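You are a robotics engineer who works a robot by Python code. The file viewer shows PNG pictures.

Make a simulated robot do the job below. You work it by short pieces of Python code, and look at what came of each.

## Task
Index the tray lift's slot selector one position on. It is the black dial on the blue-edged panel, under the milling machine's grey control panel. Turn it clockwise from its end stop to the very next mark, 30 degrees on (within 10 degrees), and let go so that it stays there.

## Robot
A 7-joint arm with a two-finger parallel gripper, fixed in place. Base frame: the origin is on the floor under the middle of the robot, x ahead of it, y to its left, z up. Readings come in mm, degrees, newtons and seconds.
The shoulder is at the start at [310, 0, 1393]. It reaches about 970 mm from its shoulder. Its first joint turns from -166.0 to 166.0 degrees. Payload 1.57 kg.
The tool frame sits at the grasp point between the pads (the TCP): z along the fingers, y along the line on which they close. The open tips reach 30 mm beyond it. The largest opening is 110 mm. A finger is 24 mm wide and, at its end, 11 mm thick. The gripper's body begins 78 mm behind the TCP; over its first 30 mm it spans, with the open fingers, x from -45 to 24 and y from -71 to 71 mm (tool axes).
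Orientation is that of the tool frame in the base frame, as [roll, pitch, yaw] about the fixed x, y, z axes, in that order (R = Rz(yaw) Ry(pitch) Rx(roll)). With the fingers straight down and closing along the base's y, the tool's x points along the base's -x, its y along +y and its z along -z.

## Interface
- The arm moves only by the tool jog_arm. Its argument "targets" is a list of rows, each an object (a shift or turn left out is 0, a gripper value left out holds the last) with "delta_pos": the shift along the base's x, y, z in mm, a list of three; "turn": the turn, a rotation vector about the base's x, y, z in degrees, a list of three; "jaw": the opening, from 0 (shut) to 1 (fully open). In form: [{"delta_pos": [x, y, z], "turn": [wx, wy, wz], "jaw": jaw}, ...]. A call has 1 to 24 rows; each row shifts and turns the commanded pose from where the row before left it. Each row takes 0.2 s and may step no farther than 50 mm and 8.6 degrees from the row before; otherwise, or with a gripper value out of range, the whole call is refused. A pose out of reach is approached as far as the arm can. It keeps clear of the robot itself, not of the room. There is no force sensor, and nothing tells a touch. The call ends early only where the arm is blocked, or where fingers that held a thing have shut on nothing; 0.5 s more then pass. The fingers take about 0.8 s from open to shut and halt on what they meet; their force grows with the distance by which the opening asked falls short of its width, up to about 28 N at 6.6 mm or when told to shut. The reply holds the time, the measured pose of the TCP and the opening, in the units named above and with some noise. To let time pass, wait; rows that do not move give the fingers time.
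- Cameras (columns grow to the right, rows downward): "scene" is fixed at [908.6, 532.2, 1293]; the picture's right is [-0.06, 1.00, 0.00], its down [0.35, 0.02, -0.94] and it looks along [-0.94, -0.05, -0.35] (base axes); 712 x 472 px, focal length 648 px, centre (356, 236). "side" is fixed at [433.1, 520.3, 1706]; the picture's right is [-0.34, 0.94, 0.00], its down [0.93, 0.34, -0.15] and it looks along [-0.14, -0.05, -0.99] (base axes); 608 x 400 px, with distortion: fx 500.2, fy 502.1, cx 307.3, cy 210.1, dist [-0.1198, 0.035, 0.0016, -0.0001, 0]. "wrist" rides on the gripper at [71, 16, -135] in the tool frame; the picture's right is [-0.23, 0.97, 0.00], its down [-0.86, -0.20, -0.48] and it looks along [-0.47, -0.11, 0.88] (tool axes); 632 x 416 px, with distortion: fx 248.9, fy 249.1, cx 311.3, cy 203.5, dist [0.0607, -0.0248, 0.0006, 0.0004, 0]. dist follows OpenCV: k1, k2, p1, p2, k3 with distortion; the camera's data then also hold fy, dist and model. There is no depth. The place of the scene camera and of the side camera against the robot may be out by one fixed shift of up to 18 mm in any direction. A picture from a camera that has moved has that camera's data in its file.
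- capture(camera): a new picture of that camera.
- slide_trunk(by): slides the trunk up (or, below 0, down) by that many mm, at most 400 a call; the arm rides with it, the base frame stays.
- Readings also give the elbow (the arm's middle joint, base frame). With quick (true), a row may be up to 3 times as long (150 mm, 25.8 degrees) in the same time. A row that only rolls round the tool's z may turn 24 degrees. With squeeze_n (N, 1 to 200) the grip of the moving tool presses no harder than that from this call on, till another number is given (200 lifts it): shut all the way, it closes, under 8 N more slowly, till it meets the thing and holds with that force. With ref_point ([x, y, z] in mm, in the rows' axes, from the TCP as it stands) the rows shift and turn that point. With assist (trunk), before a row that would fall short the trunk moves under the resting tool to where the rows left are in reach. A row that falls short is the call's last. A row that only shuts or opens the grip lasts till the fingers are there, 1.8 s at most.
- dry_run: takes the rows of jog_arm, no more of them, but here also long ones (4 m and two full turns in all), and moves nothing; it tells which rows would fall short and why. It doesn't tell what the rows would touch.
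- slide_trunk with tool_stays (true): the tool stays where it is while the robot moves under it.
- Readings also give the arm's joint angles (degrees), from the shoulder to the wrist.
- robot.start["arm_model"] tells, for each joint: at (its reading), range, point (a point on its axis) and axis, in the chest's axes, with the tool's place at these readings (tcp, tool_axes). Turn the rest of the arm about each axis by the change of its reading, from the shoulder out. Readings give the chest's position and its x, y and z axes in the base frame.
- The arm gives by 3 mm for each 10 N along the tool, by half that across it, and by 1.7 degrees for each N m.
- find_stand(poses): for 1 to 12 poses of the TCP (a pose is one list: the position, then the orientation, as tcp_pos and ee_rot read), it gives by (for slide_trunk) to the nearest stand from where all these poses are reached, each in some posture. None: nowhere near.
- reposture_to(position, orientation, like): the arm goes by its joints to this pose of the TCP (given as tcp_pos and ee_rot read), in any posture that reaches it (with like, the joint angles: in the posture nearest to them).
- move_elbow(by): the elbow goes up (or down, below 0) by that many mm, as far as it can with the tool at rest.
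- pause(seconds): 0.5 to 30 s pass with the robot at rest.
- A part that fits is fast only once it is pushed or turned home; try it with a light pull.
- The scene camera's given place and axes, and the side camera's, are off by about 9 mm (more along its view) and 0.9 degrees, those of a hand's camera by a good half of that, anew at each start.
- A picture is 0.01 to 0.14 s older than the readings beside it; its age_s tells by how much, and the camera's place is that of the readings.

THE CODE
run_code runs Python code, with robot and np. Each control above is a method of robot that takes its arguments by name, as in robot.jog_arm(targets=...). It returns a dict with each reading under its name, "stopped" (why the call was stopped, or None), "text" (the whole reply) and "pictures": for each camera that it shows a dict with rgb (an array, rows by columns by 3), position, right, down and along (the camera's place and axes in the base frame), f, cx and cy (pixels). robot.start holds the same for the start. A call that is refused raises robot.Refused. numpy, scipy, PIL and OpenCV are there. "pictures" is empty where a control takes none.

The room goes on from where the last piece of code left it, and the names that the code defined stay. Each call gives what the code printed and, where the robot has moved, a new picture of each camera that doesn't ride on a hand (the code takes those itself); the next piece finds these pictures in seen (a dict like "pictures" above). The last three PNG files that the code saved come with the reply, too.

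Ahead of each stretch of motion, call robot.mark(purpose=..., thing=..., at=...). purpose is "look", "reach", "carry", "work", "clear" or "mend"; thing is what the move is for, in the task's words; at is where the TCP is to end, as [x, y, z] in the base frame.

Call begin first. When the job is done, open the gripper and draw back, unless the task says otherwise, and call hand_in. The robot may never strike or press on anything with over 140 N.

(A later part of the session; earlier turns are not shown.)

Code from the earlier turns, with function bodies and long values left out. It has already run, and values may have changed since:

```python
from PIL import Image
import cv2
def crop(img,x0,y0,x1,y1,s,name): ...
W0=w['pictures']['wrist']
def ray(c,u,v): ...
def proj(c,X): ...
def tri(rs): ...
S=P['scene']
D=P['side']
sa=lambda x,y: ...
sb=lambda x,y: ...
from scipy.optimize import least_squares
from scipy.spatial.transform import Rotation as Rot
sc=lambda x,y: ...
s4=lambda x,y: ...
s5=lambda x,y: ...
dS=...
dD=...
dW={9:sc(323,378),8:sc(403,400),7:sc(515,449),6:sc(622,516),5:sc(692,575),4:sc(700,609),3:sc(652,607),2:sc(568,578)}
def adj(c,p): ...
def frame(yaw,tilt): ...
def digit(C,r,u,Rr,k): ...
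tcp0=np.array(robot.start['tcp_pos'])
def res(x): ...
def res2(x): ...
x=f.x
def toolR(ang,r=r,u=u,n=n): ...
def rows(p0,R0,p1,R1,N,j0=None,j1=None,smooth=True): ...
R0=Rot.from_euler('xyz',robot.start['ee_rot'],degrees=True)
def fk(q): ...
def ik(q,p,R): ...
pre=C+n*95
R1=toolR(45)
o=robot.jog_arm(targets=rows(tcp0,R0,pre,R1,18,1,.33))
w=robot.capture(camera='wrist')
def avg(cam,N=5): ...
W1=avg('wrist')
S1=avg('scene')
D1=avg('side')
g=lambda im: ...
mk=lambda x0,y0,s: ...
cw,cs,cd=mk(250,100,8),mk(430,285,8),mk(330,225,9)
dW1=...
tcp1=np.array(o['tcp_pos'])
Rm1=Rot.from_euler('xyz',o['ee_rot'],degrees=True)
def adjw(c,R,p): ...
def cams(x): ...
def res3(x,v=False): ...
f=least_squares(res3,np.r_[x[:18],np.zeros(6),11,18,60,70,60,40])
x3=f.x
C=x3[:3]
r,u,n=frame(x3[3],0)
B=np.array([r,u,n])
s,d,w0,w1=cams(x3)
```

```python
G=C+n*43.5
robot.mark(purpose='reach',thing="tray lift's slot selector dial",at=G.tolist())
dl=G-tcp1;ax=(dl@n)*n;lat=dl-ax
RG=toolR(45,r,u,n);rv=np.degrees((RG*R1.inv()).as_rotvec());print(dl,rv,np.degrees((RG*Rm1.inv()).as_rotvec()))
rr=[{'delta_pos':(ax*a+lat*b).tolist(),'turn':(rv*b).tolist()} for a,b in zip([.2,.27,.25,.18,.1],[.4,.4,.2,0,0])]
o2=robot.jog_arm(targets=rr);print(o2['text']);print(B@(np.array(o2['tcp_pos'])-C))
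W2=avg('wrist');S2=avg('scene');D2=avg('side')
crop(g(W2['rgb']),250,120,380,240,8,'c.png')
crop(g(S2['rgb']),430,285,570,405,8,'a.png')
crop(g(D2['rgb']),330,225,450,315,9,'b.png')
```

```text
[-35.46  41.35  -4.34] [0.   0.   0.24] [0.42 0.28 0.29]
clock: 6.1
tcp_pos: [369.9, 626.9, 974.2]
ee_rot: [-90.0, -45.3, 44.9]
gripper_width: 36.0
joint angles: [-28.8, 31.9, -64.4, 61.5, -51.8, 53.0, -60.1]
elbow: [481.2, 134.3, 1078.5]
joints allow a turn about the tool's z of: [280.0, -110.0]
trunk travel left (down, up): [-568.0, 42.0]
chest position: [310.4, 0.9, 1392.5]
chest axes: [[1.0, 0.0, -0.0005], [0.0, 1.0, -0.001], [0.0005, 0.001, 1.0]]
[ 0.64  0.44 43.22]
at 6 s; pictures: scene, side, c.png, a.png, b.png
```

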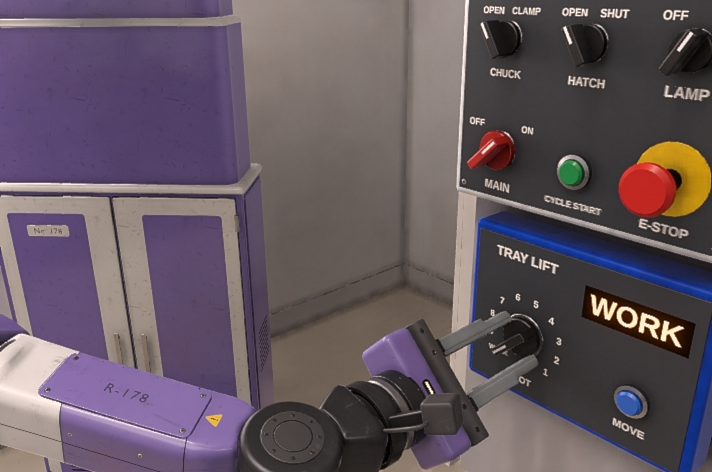

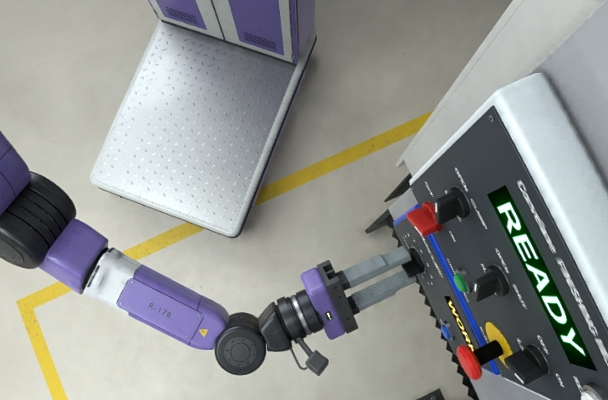

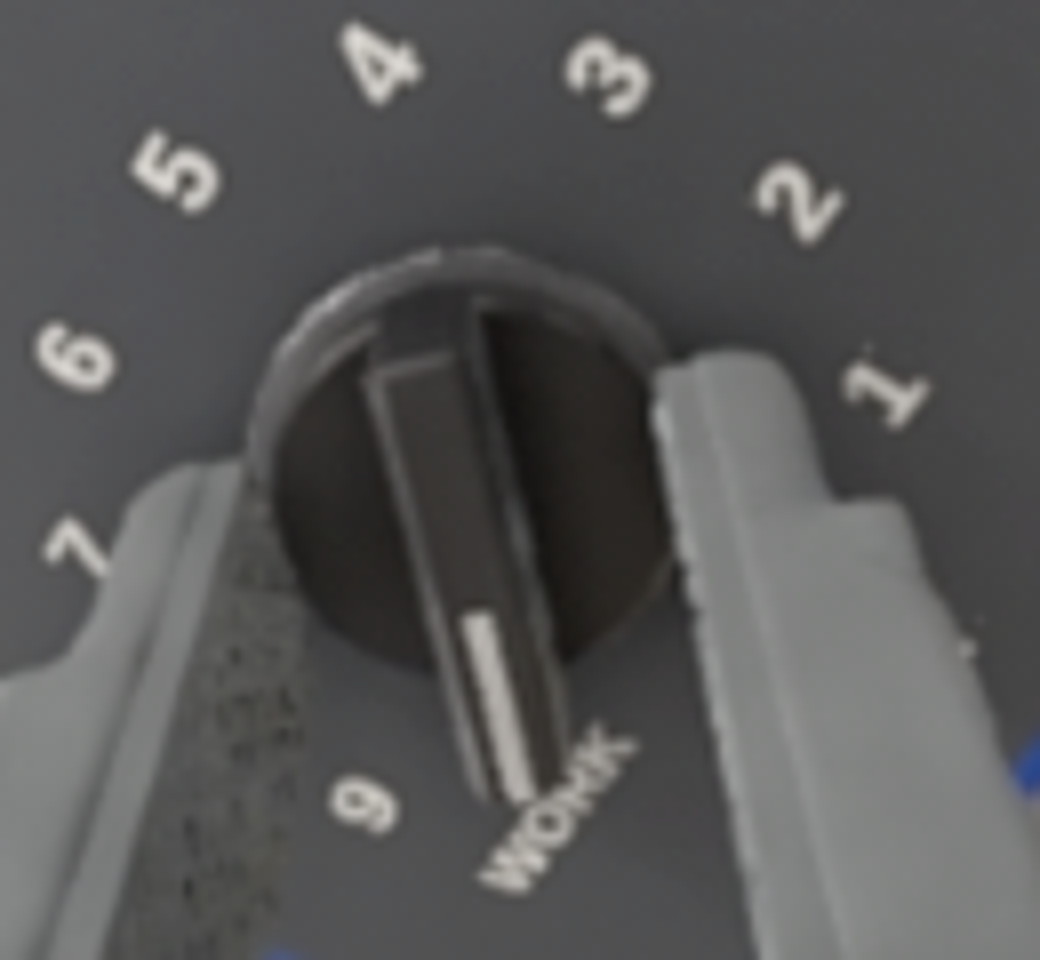

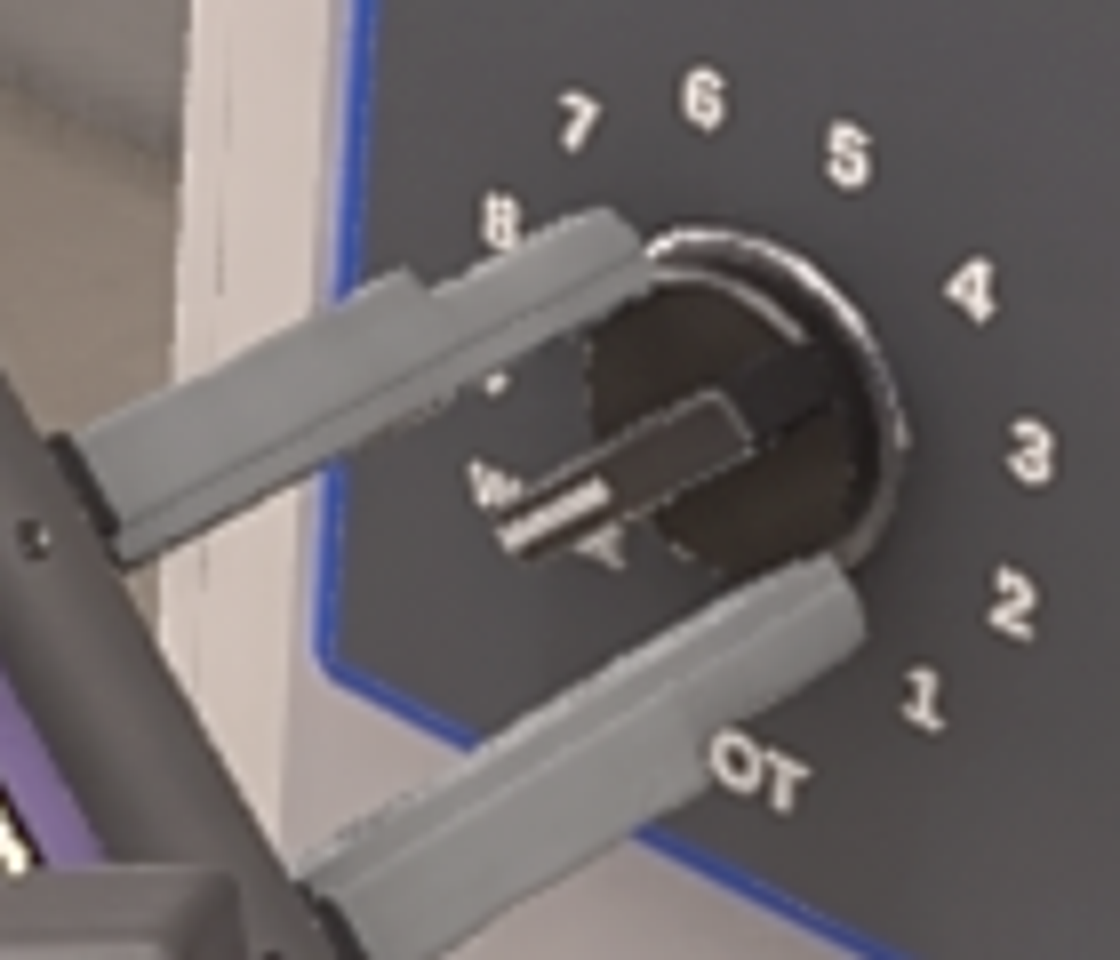

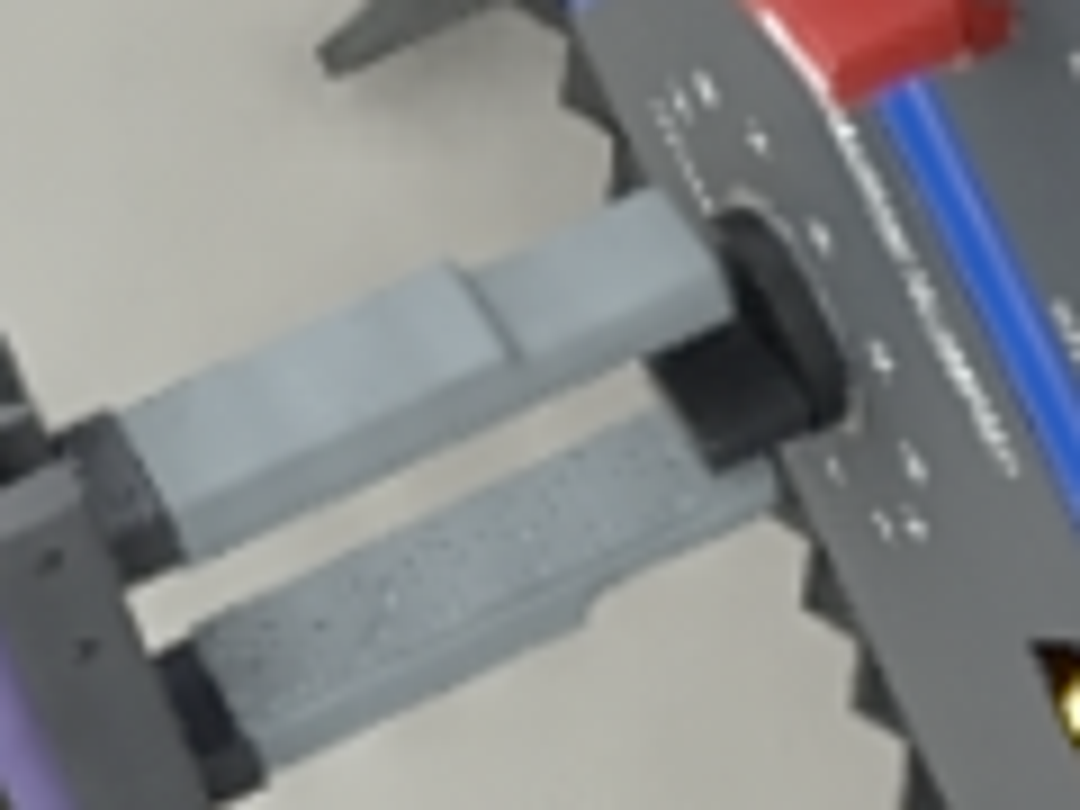

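```python
robot.mark(purpose='work',thing="tray lift's slot selector dial",at=G.tolist())
o3=robot.jog_arm(targets=[{'jaw':0}],squeeze_n=22);print(o3['text']);print(B@(np.array(o3['tcp_pos'])-C))
if 4<o3['gripper_width']<13 and not o3['stopped']:
    o4=robot.jog_arm(targets=[{'turn':(-n*a).tolist()} for a in(2.5,4.5,5.5,5.5,5.5,4.5,2)]);print(o4['text']);print(B@(np.array(o4['tcp_pos'])-C))
    xx=B@Rot.from_euler('xyz',o4['ee_rot'],degrees=True).apply([1,0,0]);print('tool angle',np.degrees(np.arctan2(xx[0],xx[1])))
W3=avg('wrist');S3=avg('scene')
crop(g(W3['rgb']),250,120,380,240,8,'c.png')
crop(g(S3['rgb']),430,285,570,405,8,'a.png')
```

```text
clock: 7.2
tcp_pos: [369.7, 626.4, 974.6]
ee_rot: [-89.9, -45.0, 45.0]
gripper_width: 8.9
joint angles: [-28.8, 31.8, -64.4, 61.4, -51.8, 53.1, -60.0]
elbow: [481.2, 134.3, 1078.5]
joints allow a turn about the tool's z of: [280.0, -110.0]
trunk travel left (down, up): [-568.0, 42.0]
chest position: [310.4, 0.7, 1392.5]
chest axes: [[1.0, 0.0, -0.0004], [0.0, 1.0, -0.0008], [0.0004, 0.0008, 1.0]]
[ 0.15  0.84 43.44]
clock: 9.2
tcp_pos: [368.1, 625.2, 974.2]
ee_rot: [-89.9, -14.9, 45.0]
gripper_width: 8.9
joint angles: [-27.4, 33.6, -69.1, 61.6, -47.4, 51.4, -31.5]
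elbow: [490.7, 134.7, 1080.3]
joints allow a turn about the tool's z of: [250.0, -140.0]
trunk travel left (down, up): [-568.0, 42.0]
chest position: [309.9, 2.1, 1390.8]
chest axes: [[1.0, 0.0, -0.0004], [0.0, 1.0, -0.0007], [0.0004, 0.0007, 1.0]]
[-1.83  0.44 43.15]
tool angle 75.09999981198348
at 9 s; pictures: scene, side, c.png, a.png
```

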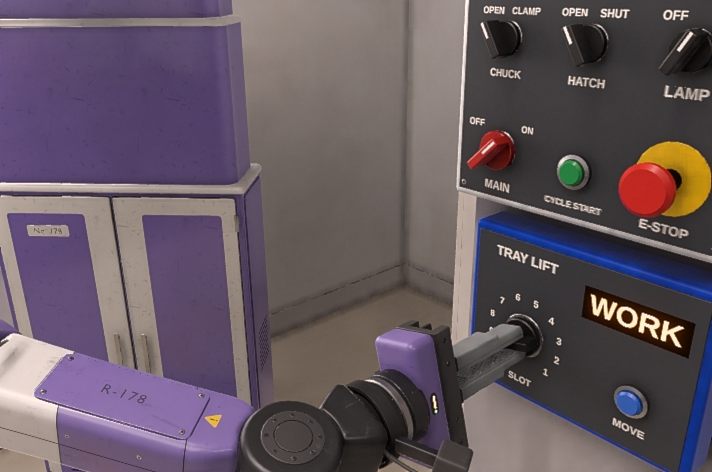

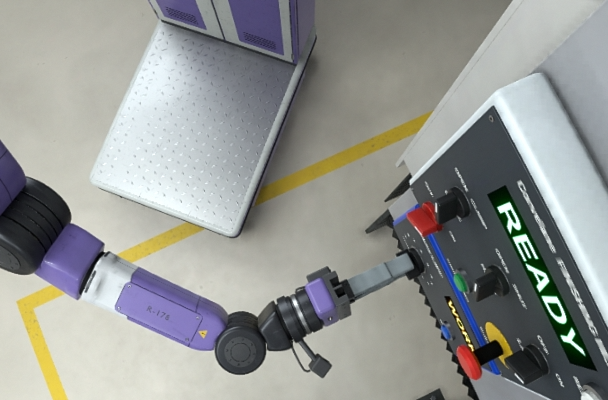

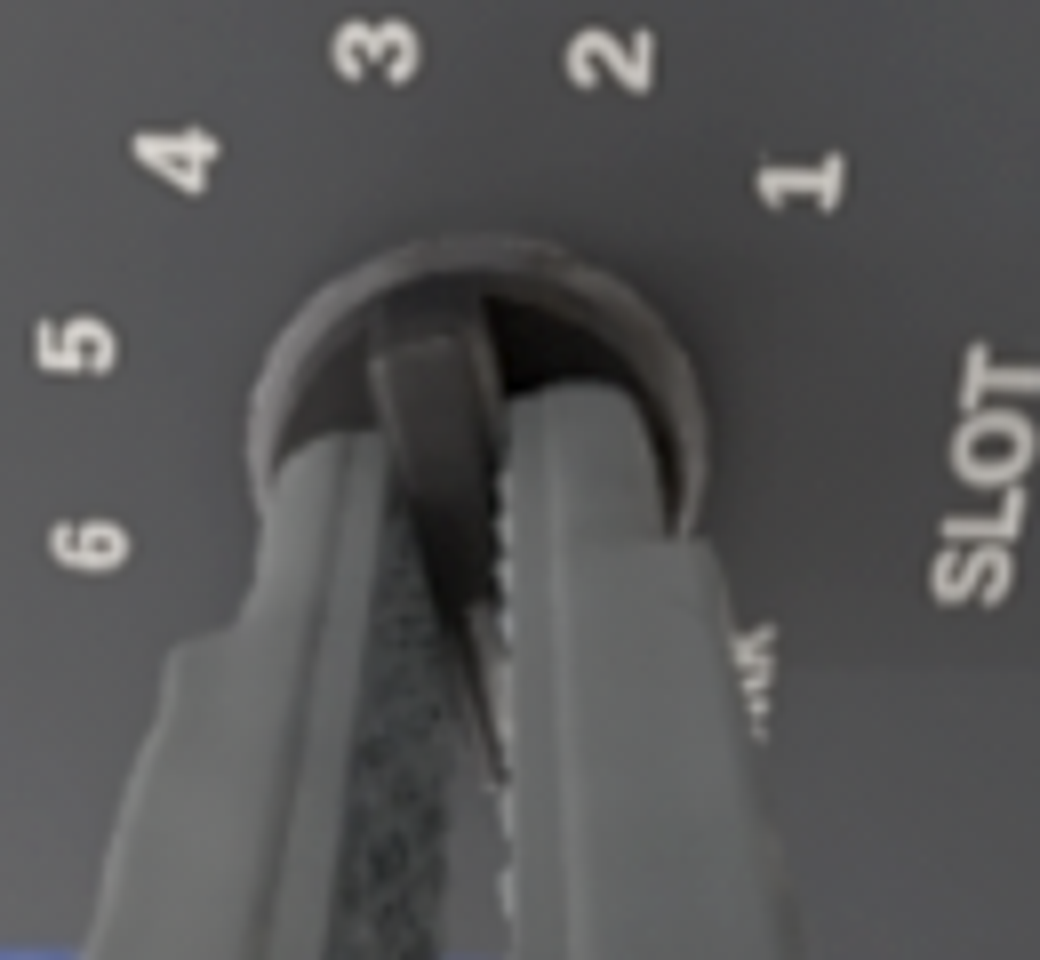

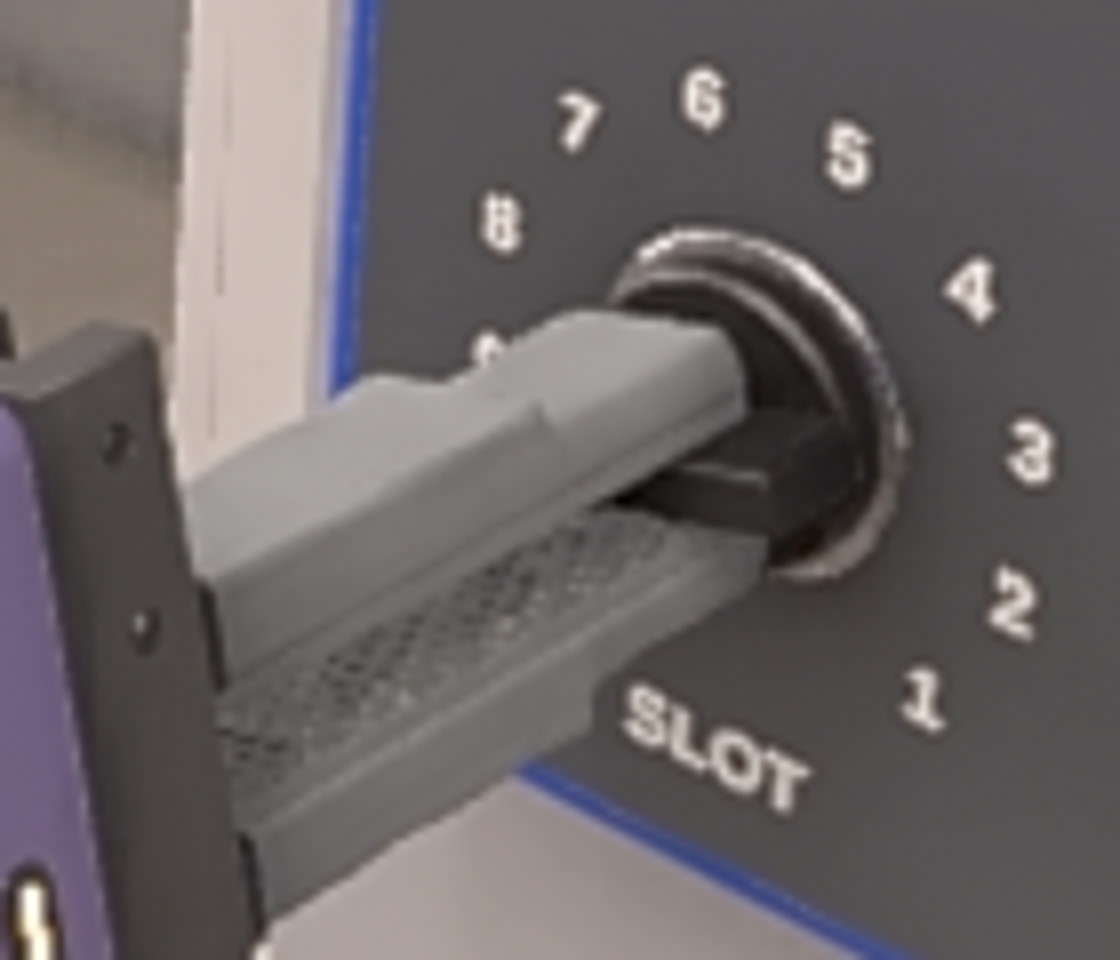

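```python
E=C+n*150
robot.mark(purpose='clear',thing="tray lift's slot selector dial",at=E.tolist())
o5=robot.jog_arm(targets=[{'jaw':.33}]);print(o5['text'])
W4=avg('wrist')
crop(g(W4['rgb']),250,120,380,240,8,'c.png')
```

```text
clock: 10.1
tcp_pos: [370.2, 627.7, 973.8]
ee_rot: [-90.0, -14.6, 45.0]
gripper_width: 36.1
joint angles: [-27.6, 33.7, -69.0, 61.2, -47.2, 51.5, -31.6]
elbow: [490.5, 135.7, 1082.8]
joints allow a turn about the tool's z of: [250.0, -140.0]
trunk travel left (down, up): [-568.0, 42.0]
chest position: [310.1, 2.5, 1390.8]
chest axes: [[1.0, 0.0, -0.0005], [0.0, 1.0, -0.001], [0.0005, 0.001, 1.0]]
at 10 s; pictures: scene, side, c.png
```

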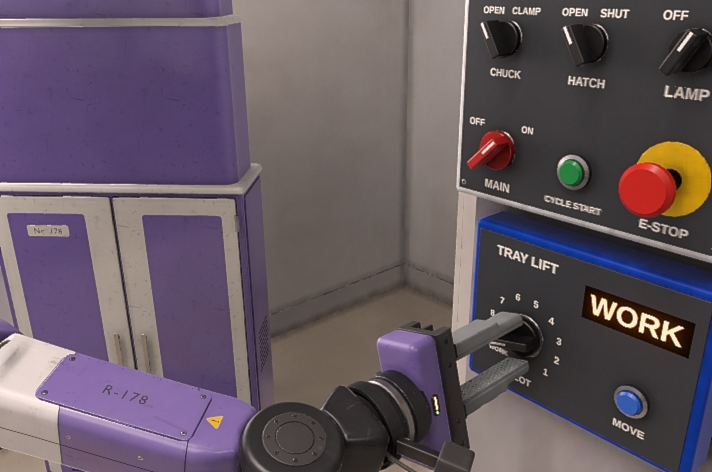

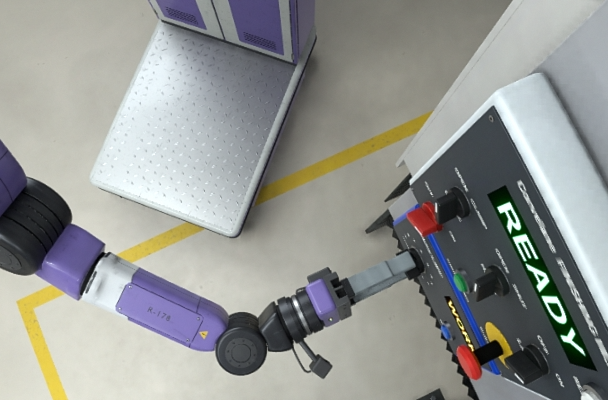

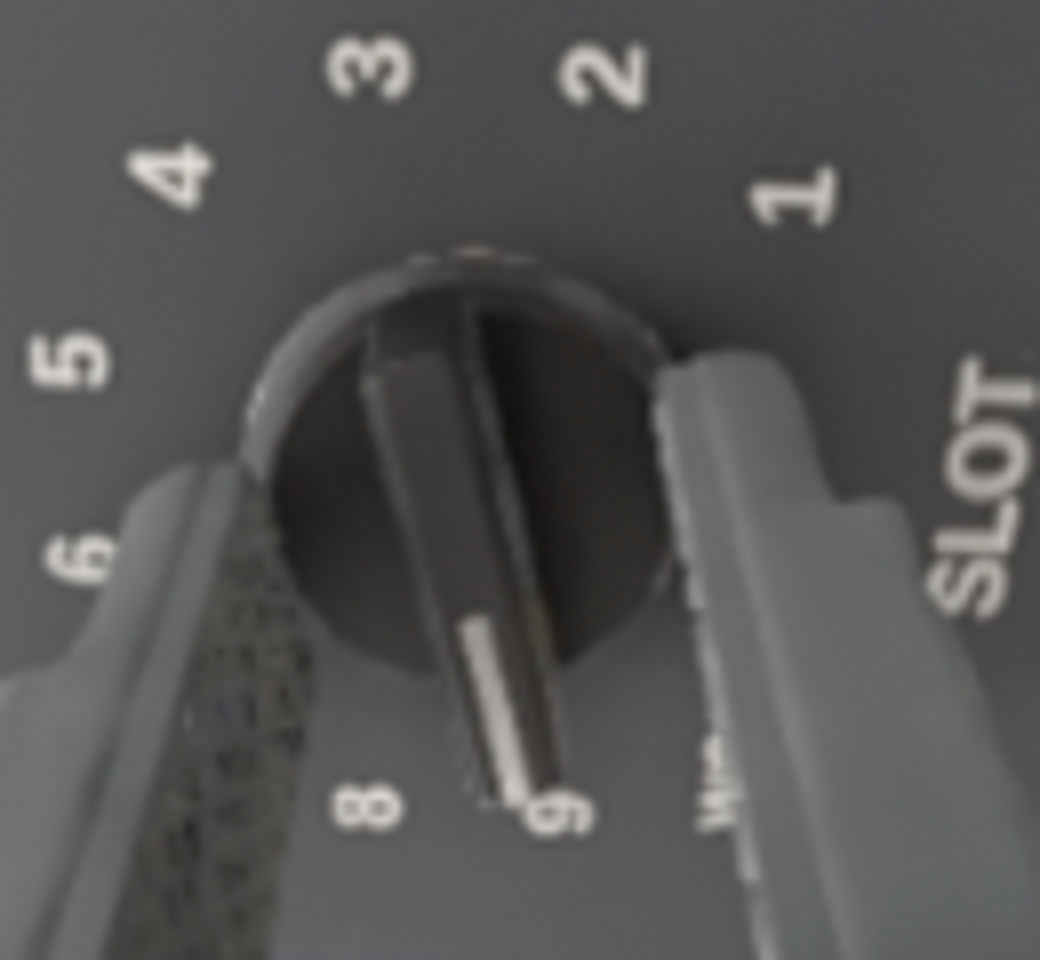

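```python
o6=robot.jog_arm(targets=rows(G,RG,E,RG,6,.33,1.0));print(o6['text'])
W5=avg('wrist');S5=avg('scene')
def rect(c,img,h):
    a=np.arange(-50,50,.2);U,V=np.meshgrid(a,-a)
    p=proj(c,C+n*h+U.reshape(-1,1)*r+V.reshape(-1,1)*u).reshape(len(a),len(a),2).astype(np.float32)
    return cv2.remap(img,p[...,0],p[...,1],cv2.INTER_CUBIC),U,V
ims=[]
for nm,c,im in(('before',w1,W1['rgb']),('after',adjw(W5,Rot.from_euler('xyz',o6['ee_rot'],degrees=True),x3[18:24]),W5['rgb'])):
    I,U,V=rect(c,im,27.7);ims.append(I)
    m=((I.mean(2)>130)&(np.hypot(U,V)<23)).astype(np.uint8)
    k,lab,st,_=cv2.connectedComponentsWithStats(m);mm=lab==1+np.argmax(st[1:,4])
    pts=np.c_[U[mm],V[mm]];v=np.linalg.svd(pts-pts.mean(0),full_matrices=False)[2][0];v*=np.sign(v@pts.mean(0))
    print(nm,np.degrees(np.arctan2(*v)),np.degrees(np.arctan2(*pts.mean(0))))
Image.fromarray(g(np.hstack(ims))).save('c.png')
```

```text
clock: 11.9
tcp_pos: [445.9, 550.7, 974.2]
ee_rot: [-90.4, -15.2, 44.9]
gripper_width: 109.6
joint angles: [-8.7, 31.8, -75.2, 68.0, -52.6, 60.6, -27.9]
elbow: [512.7, 65.1, 1073.3]
joints allow a turn about the tool's z of: [250.0, -150.0]
trunk travel left (down, up): [-568.0, 42.0]
chest position: [310.1, 2.2, 1390.8]
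chest axes: [[1.0, 0.0, -0.0005], [0.0, 1.0, -0.0008], [0.0005, 0.0008, 1.0]]
before -134.9931649756507 -133.85944440276285
after -104.71618117214918 -110.08921738342688
at 12 s; pictures: scene, side, c.png
```

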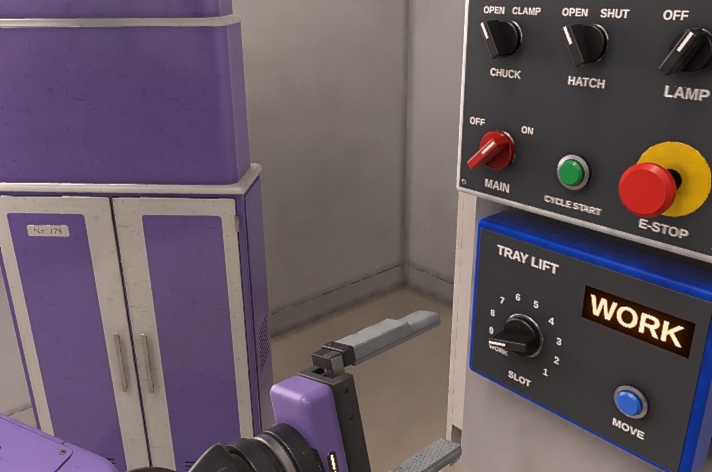

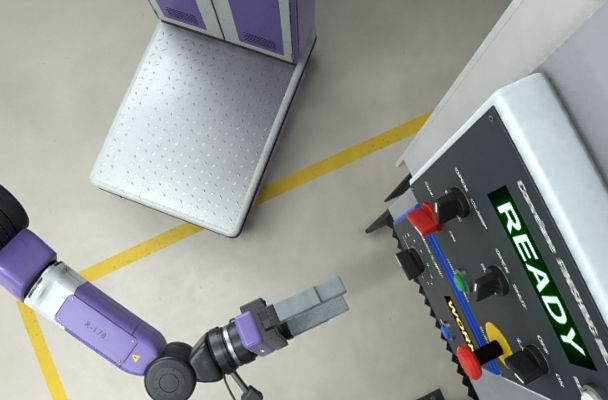

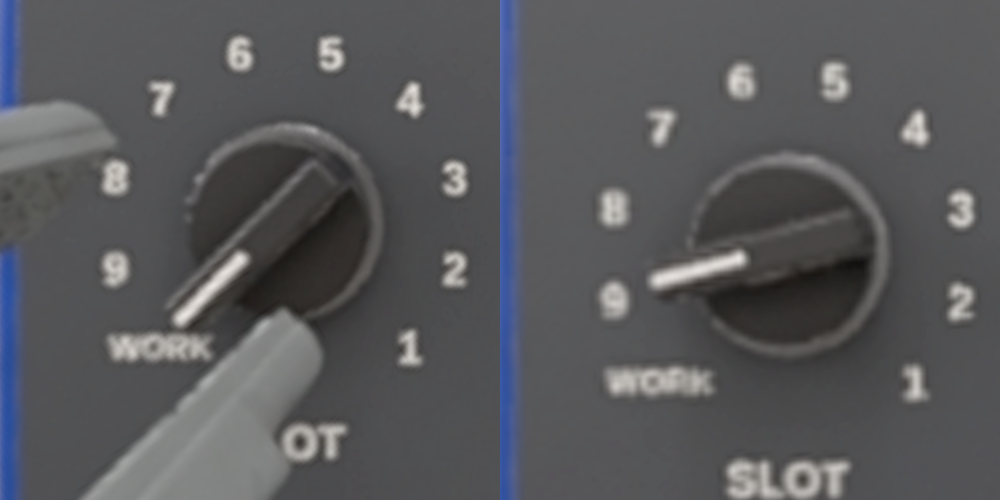

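Request:
hand_in()

```text
Handed in.
```

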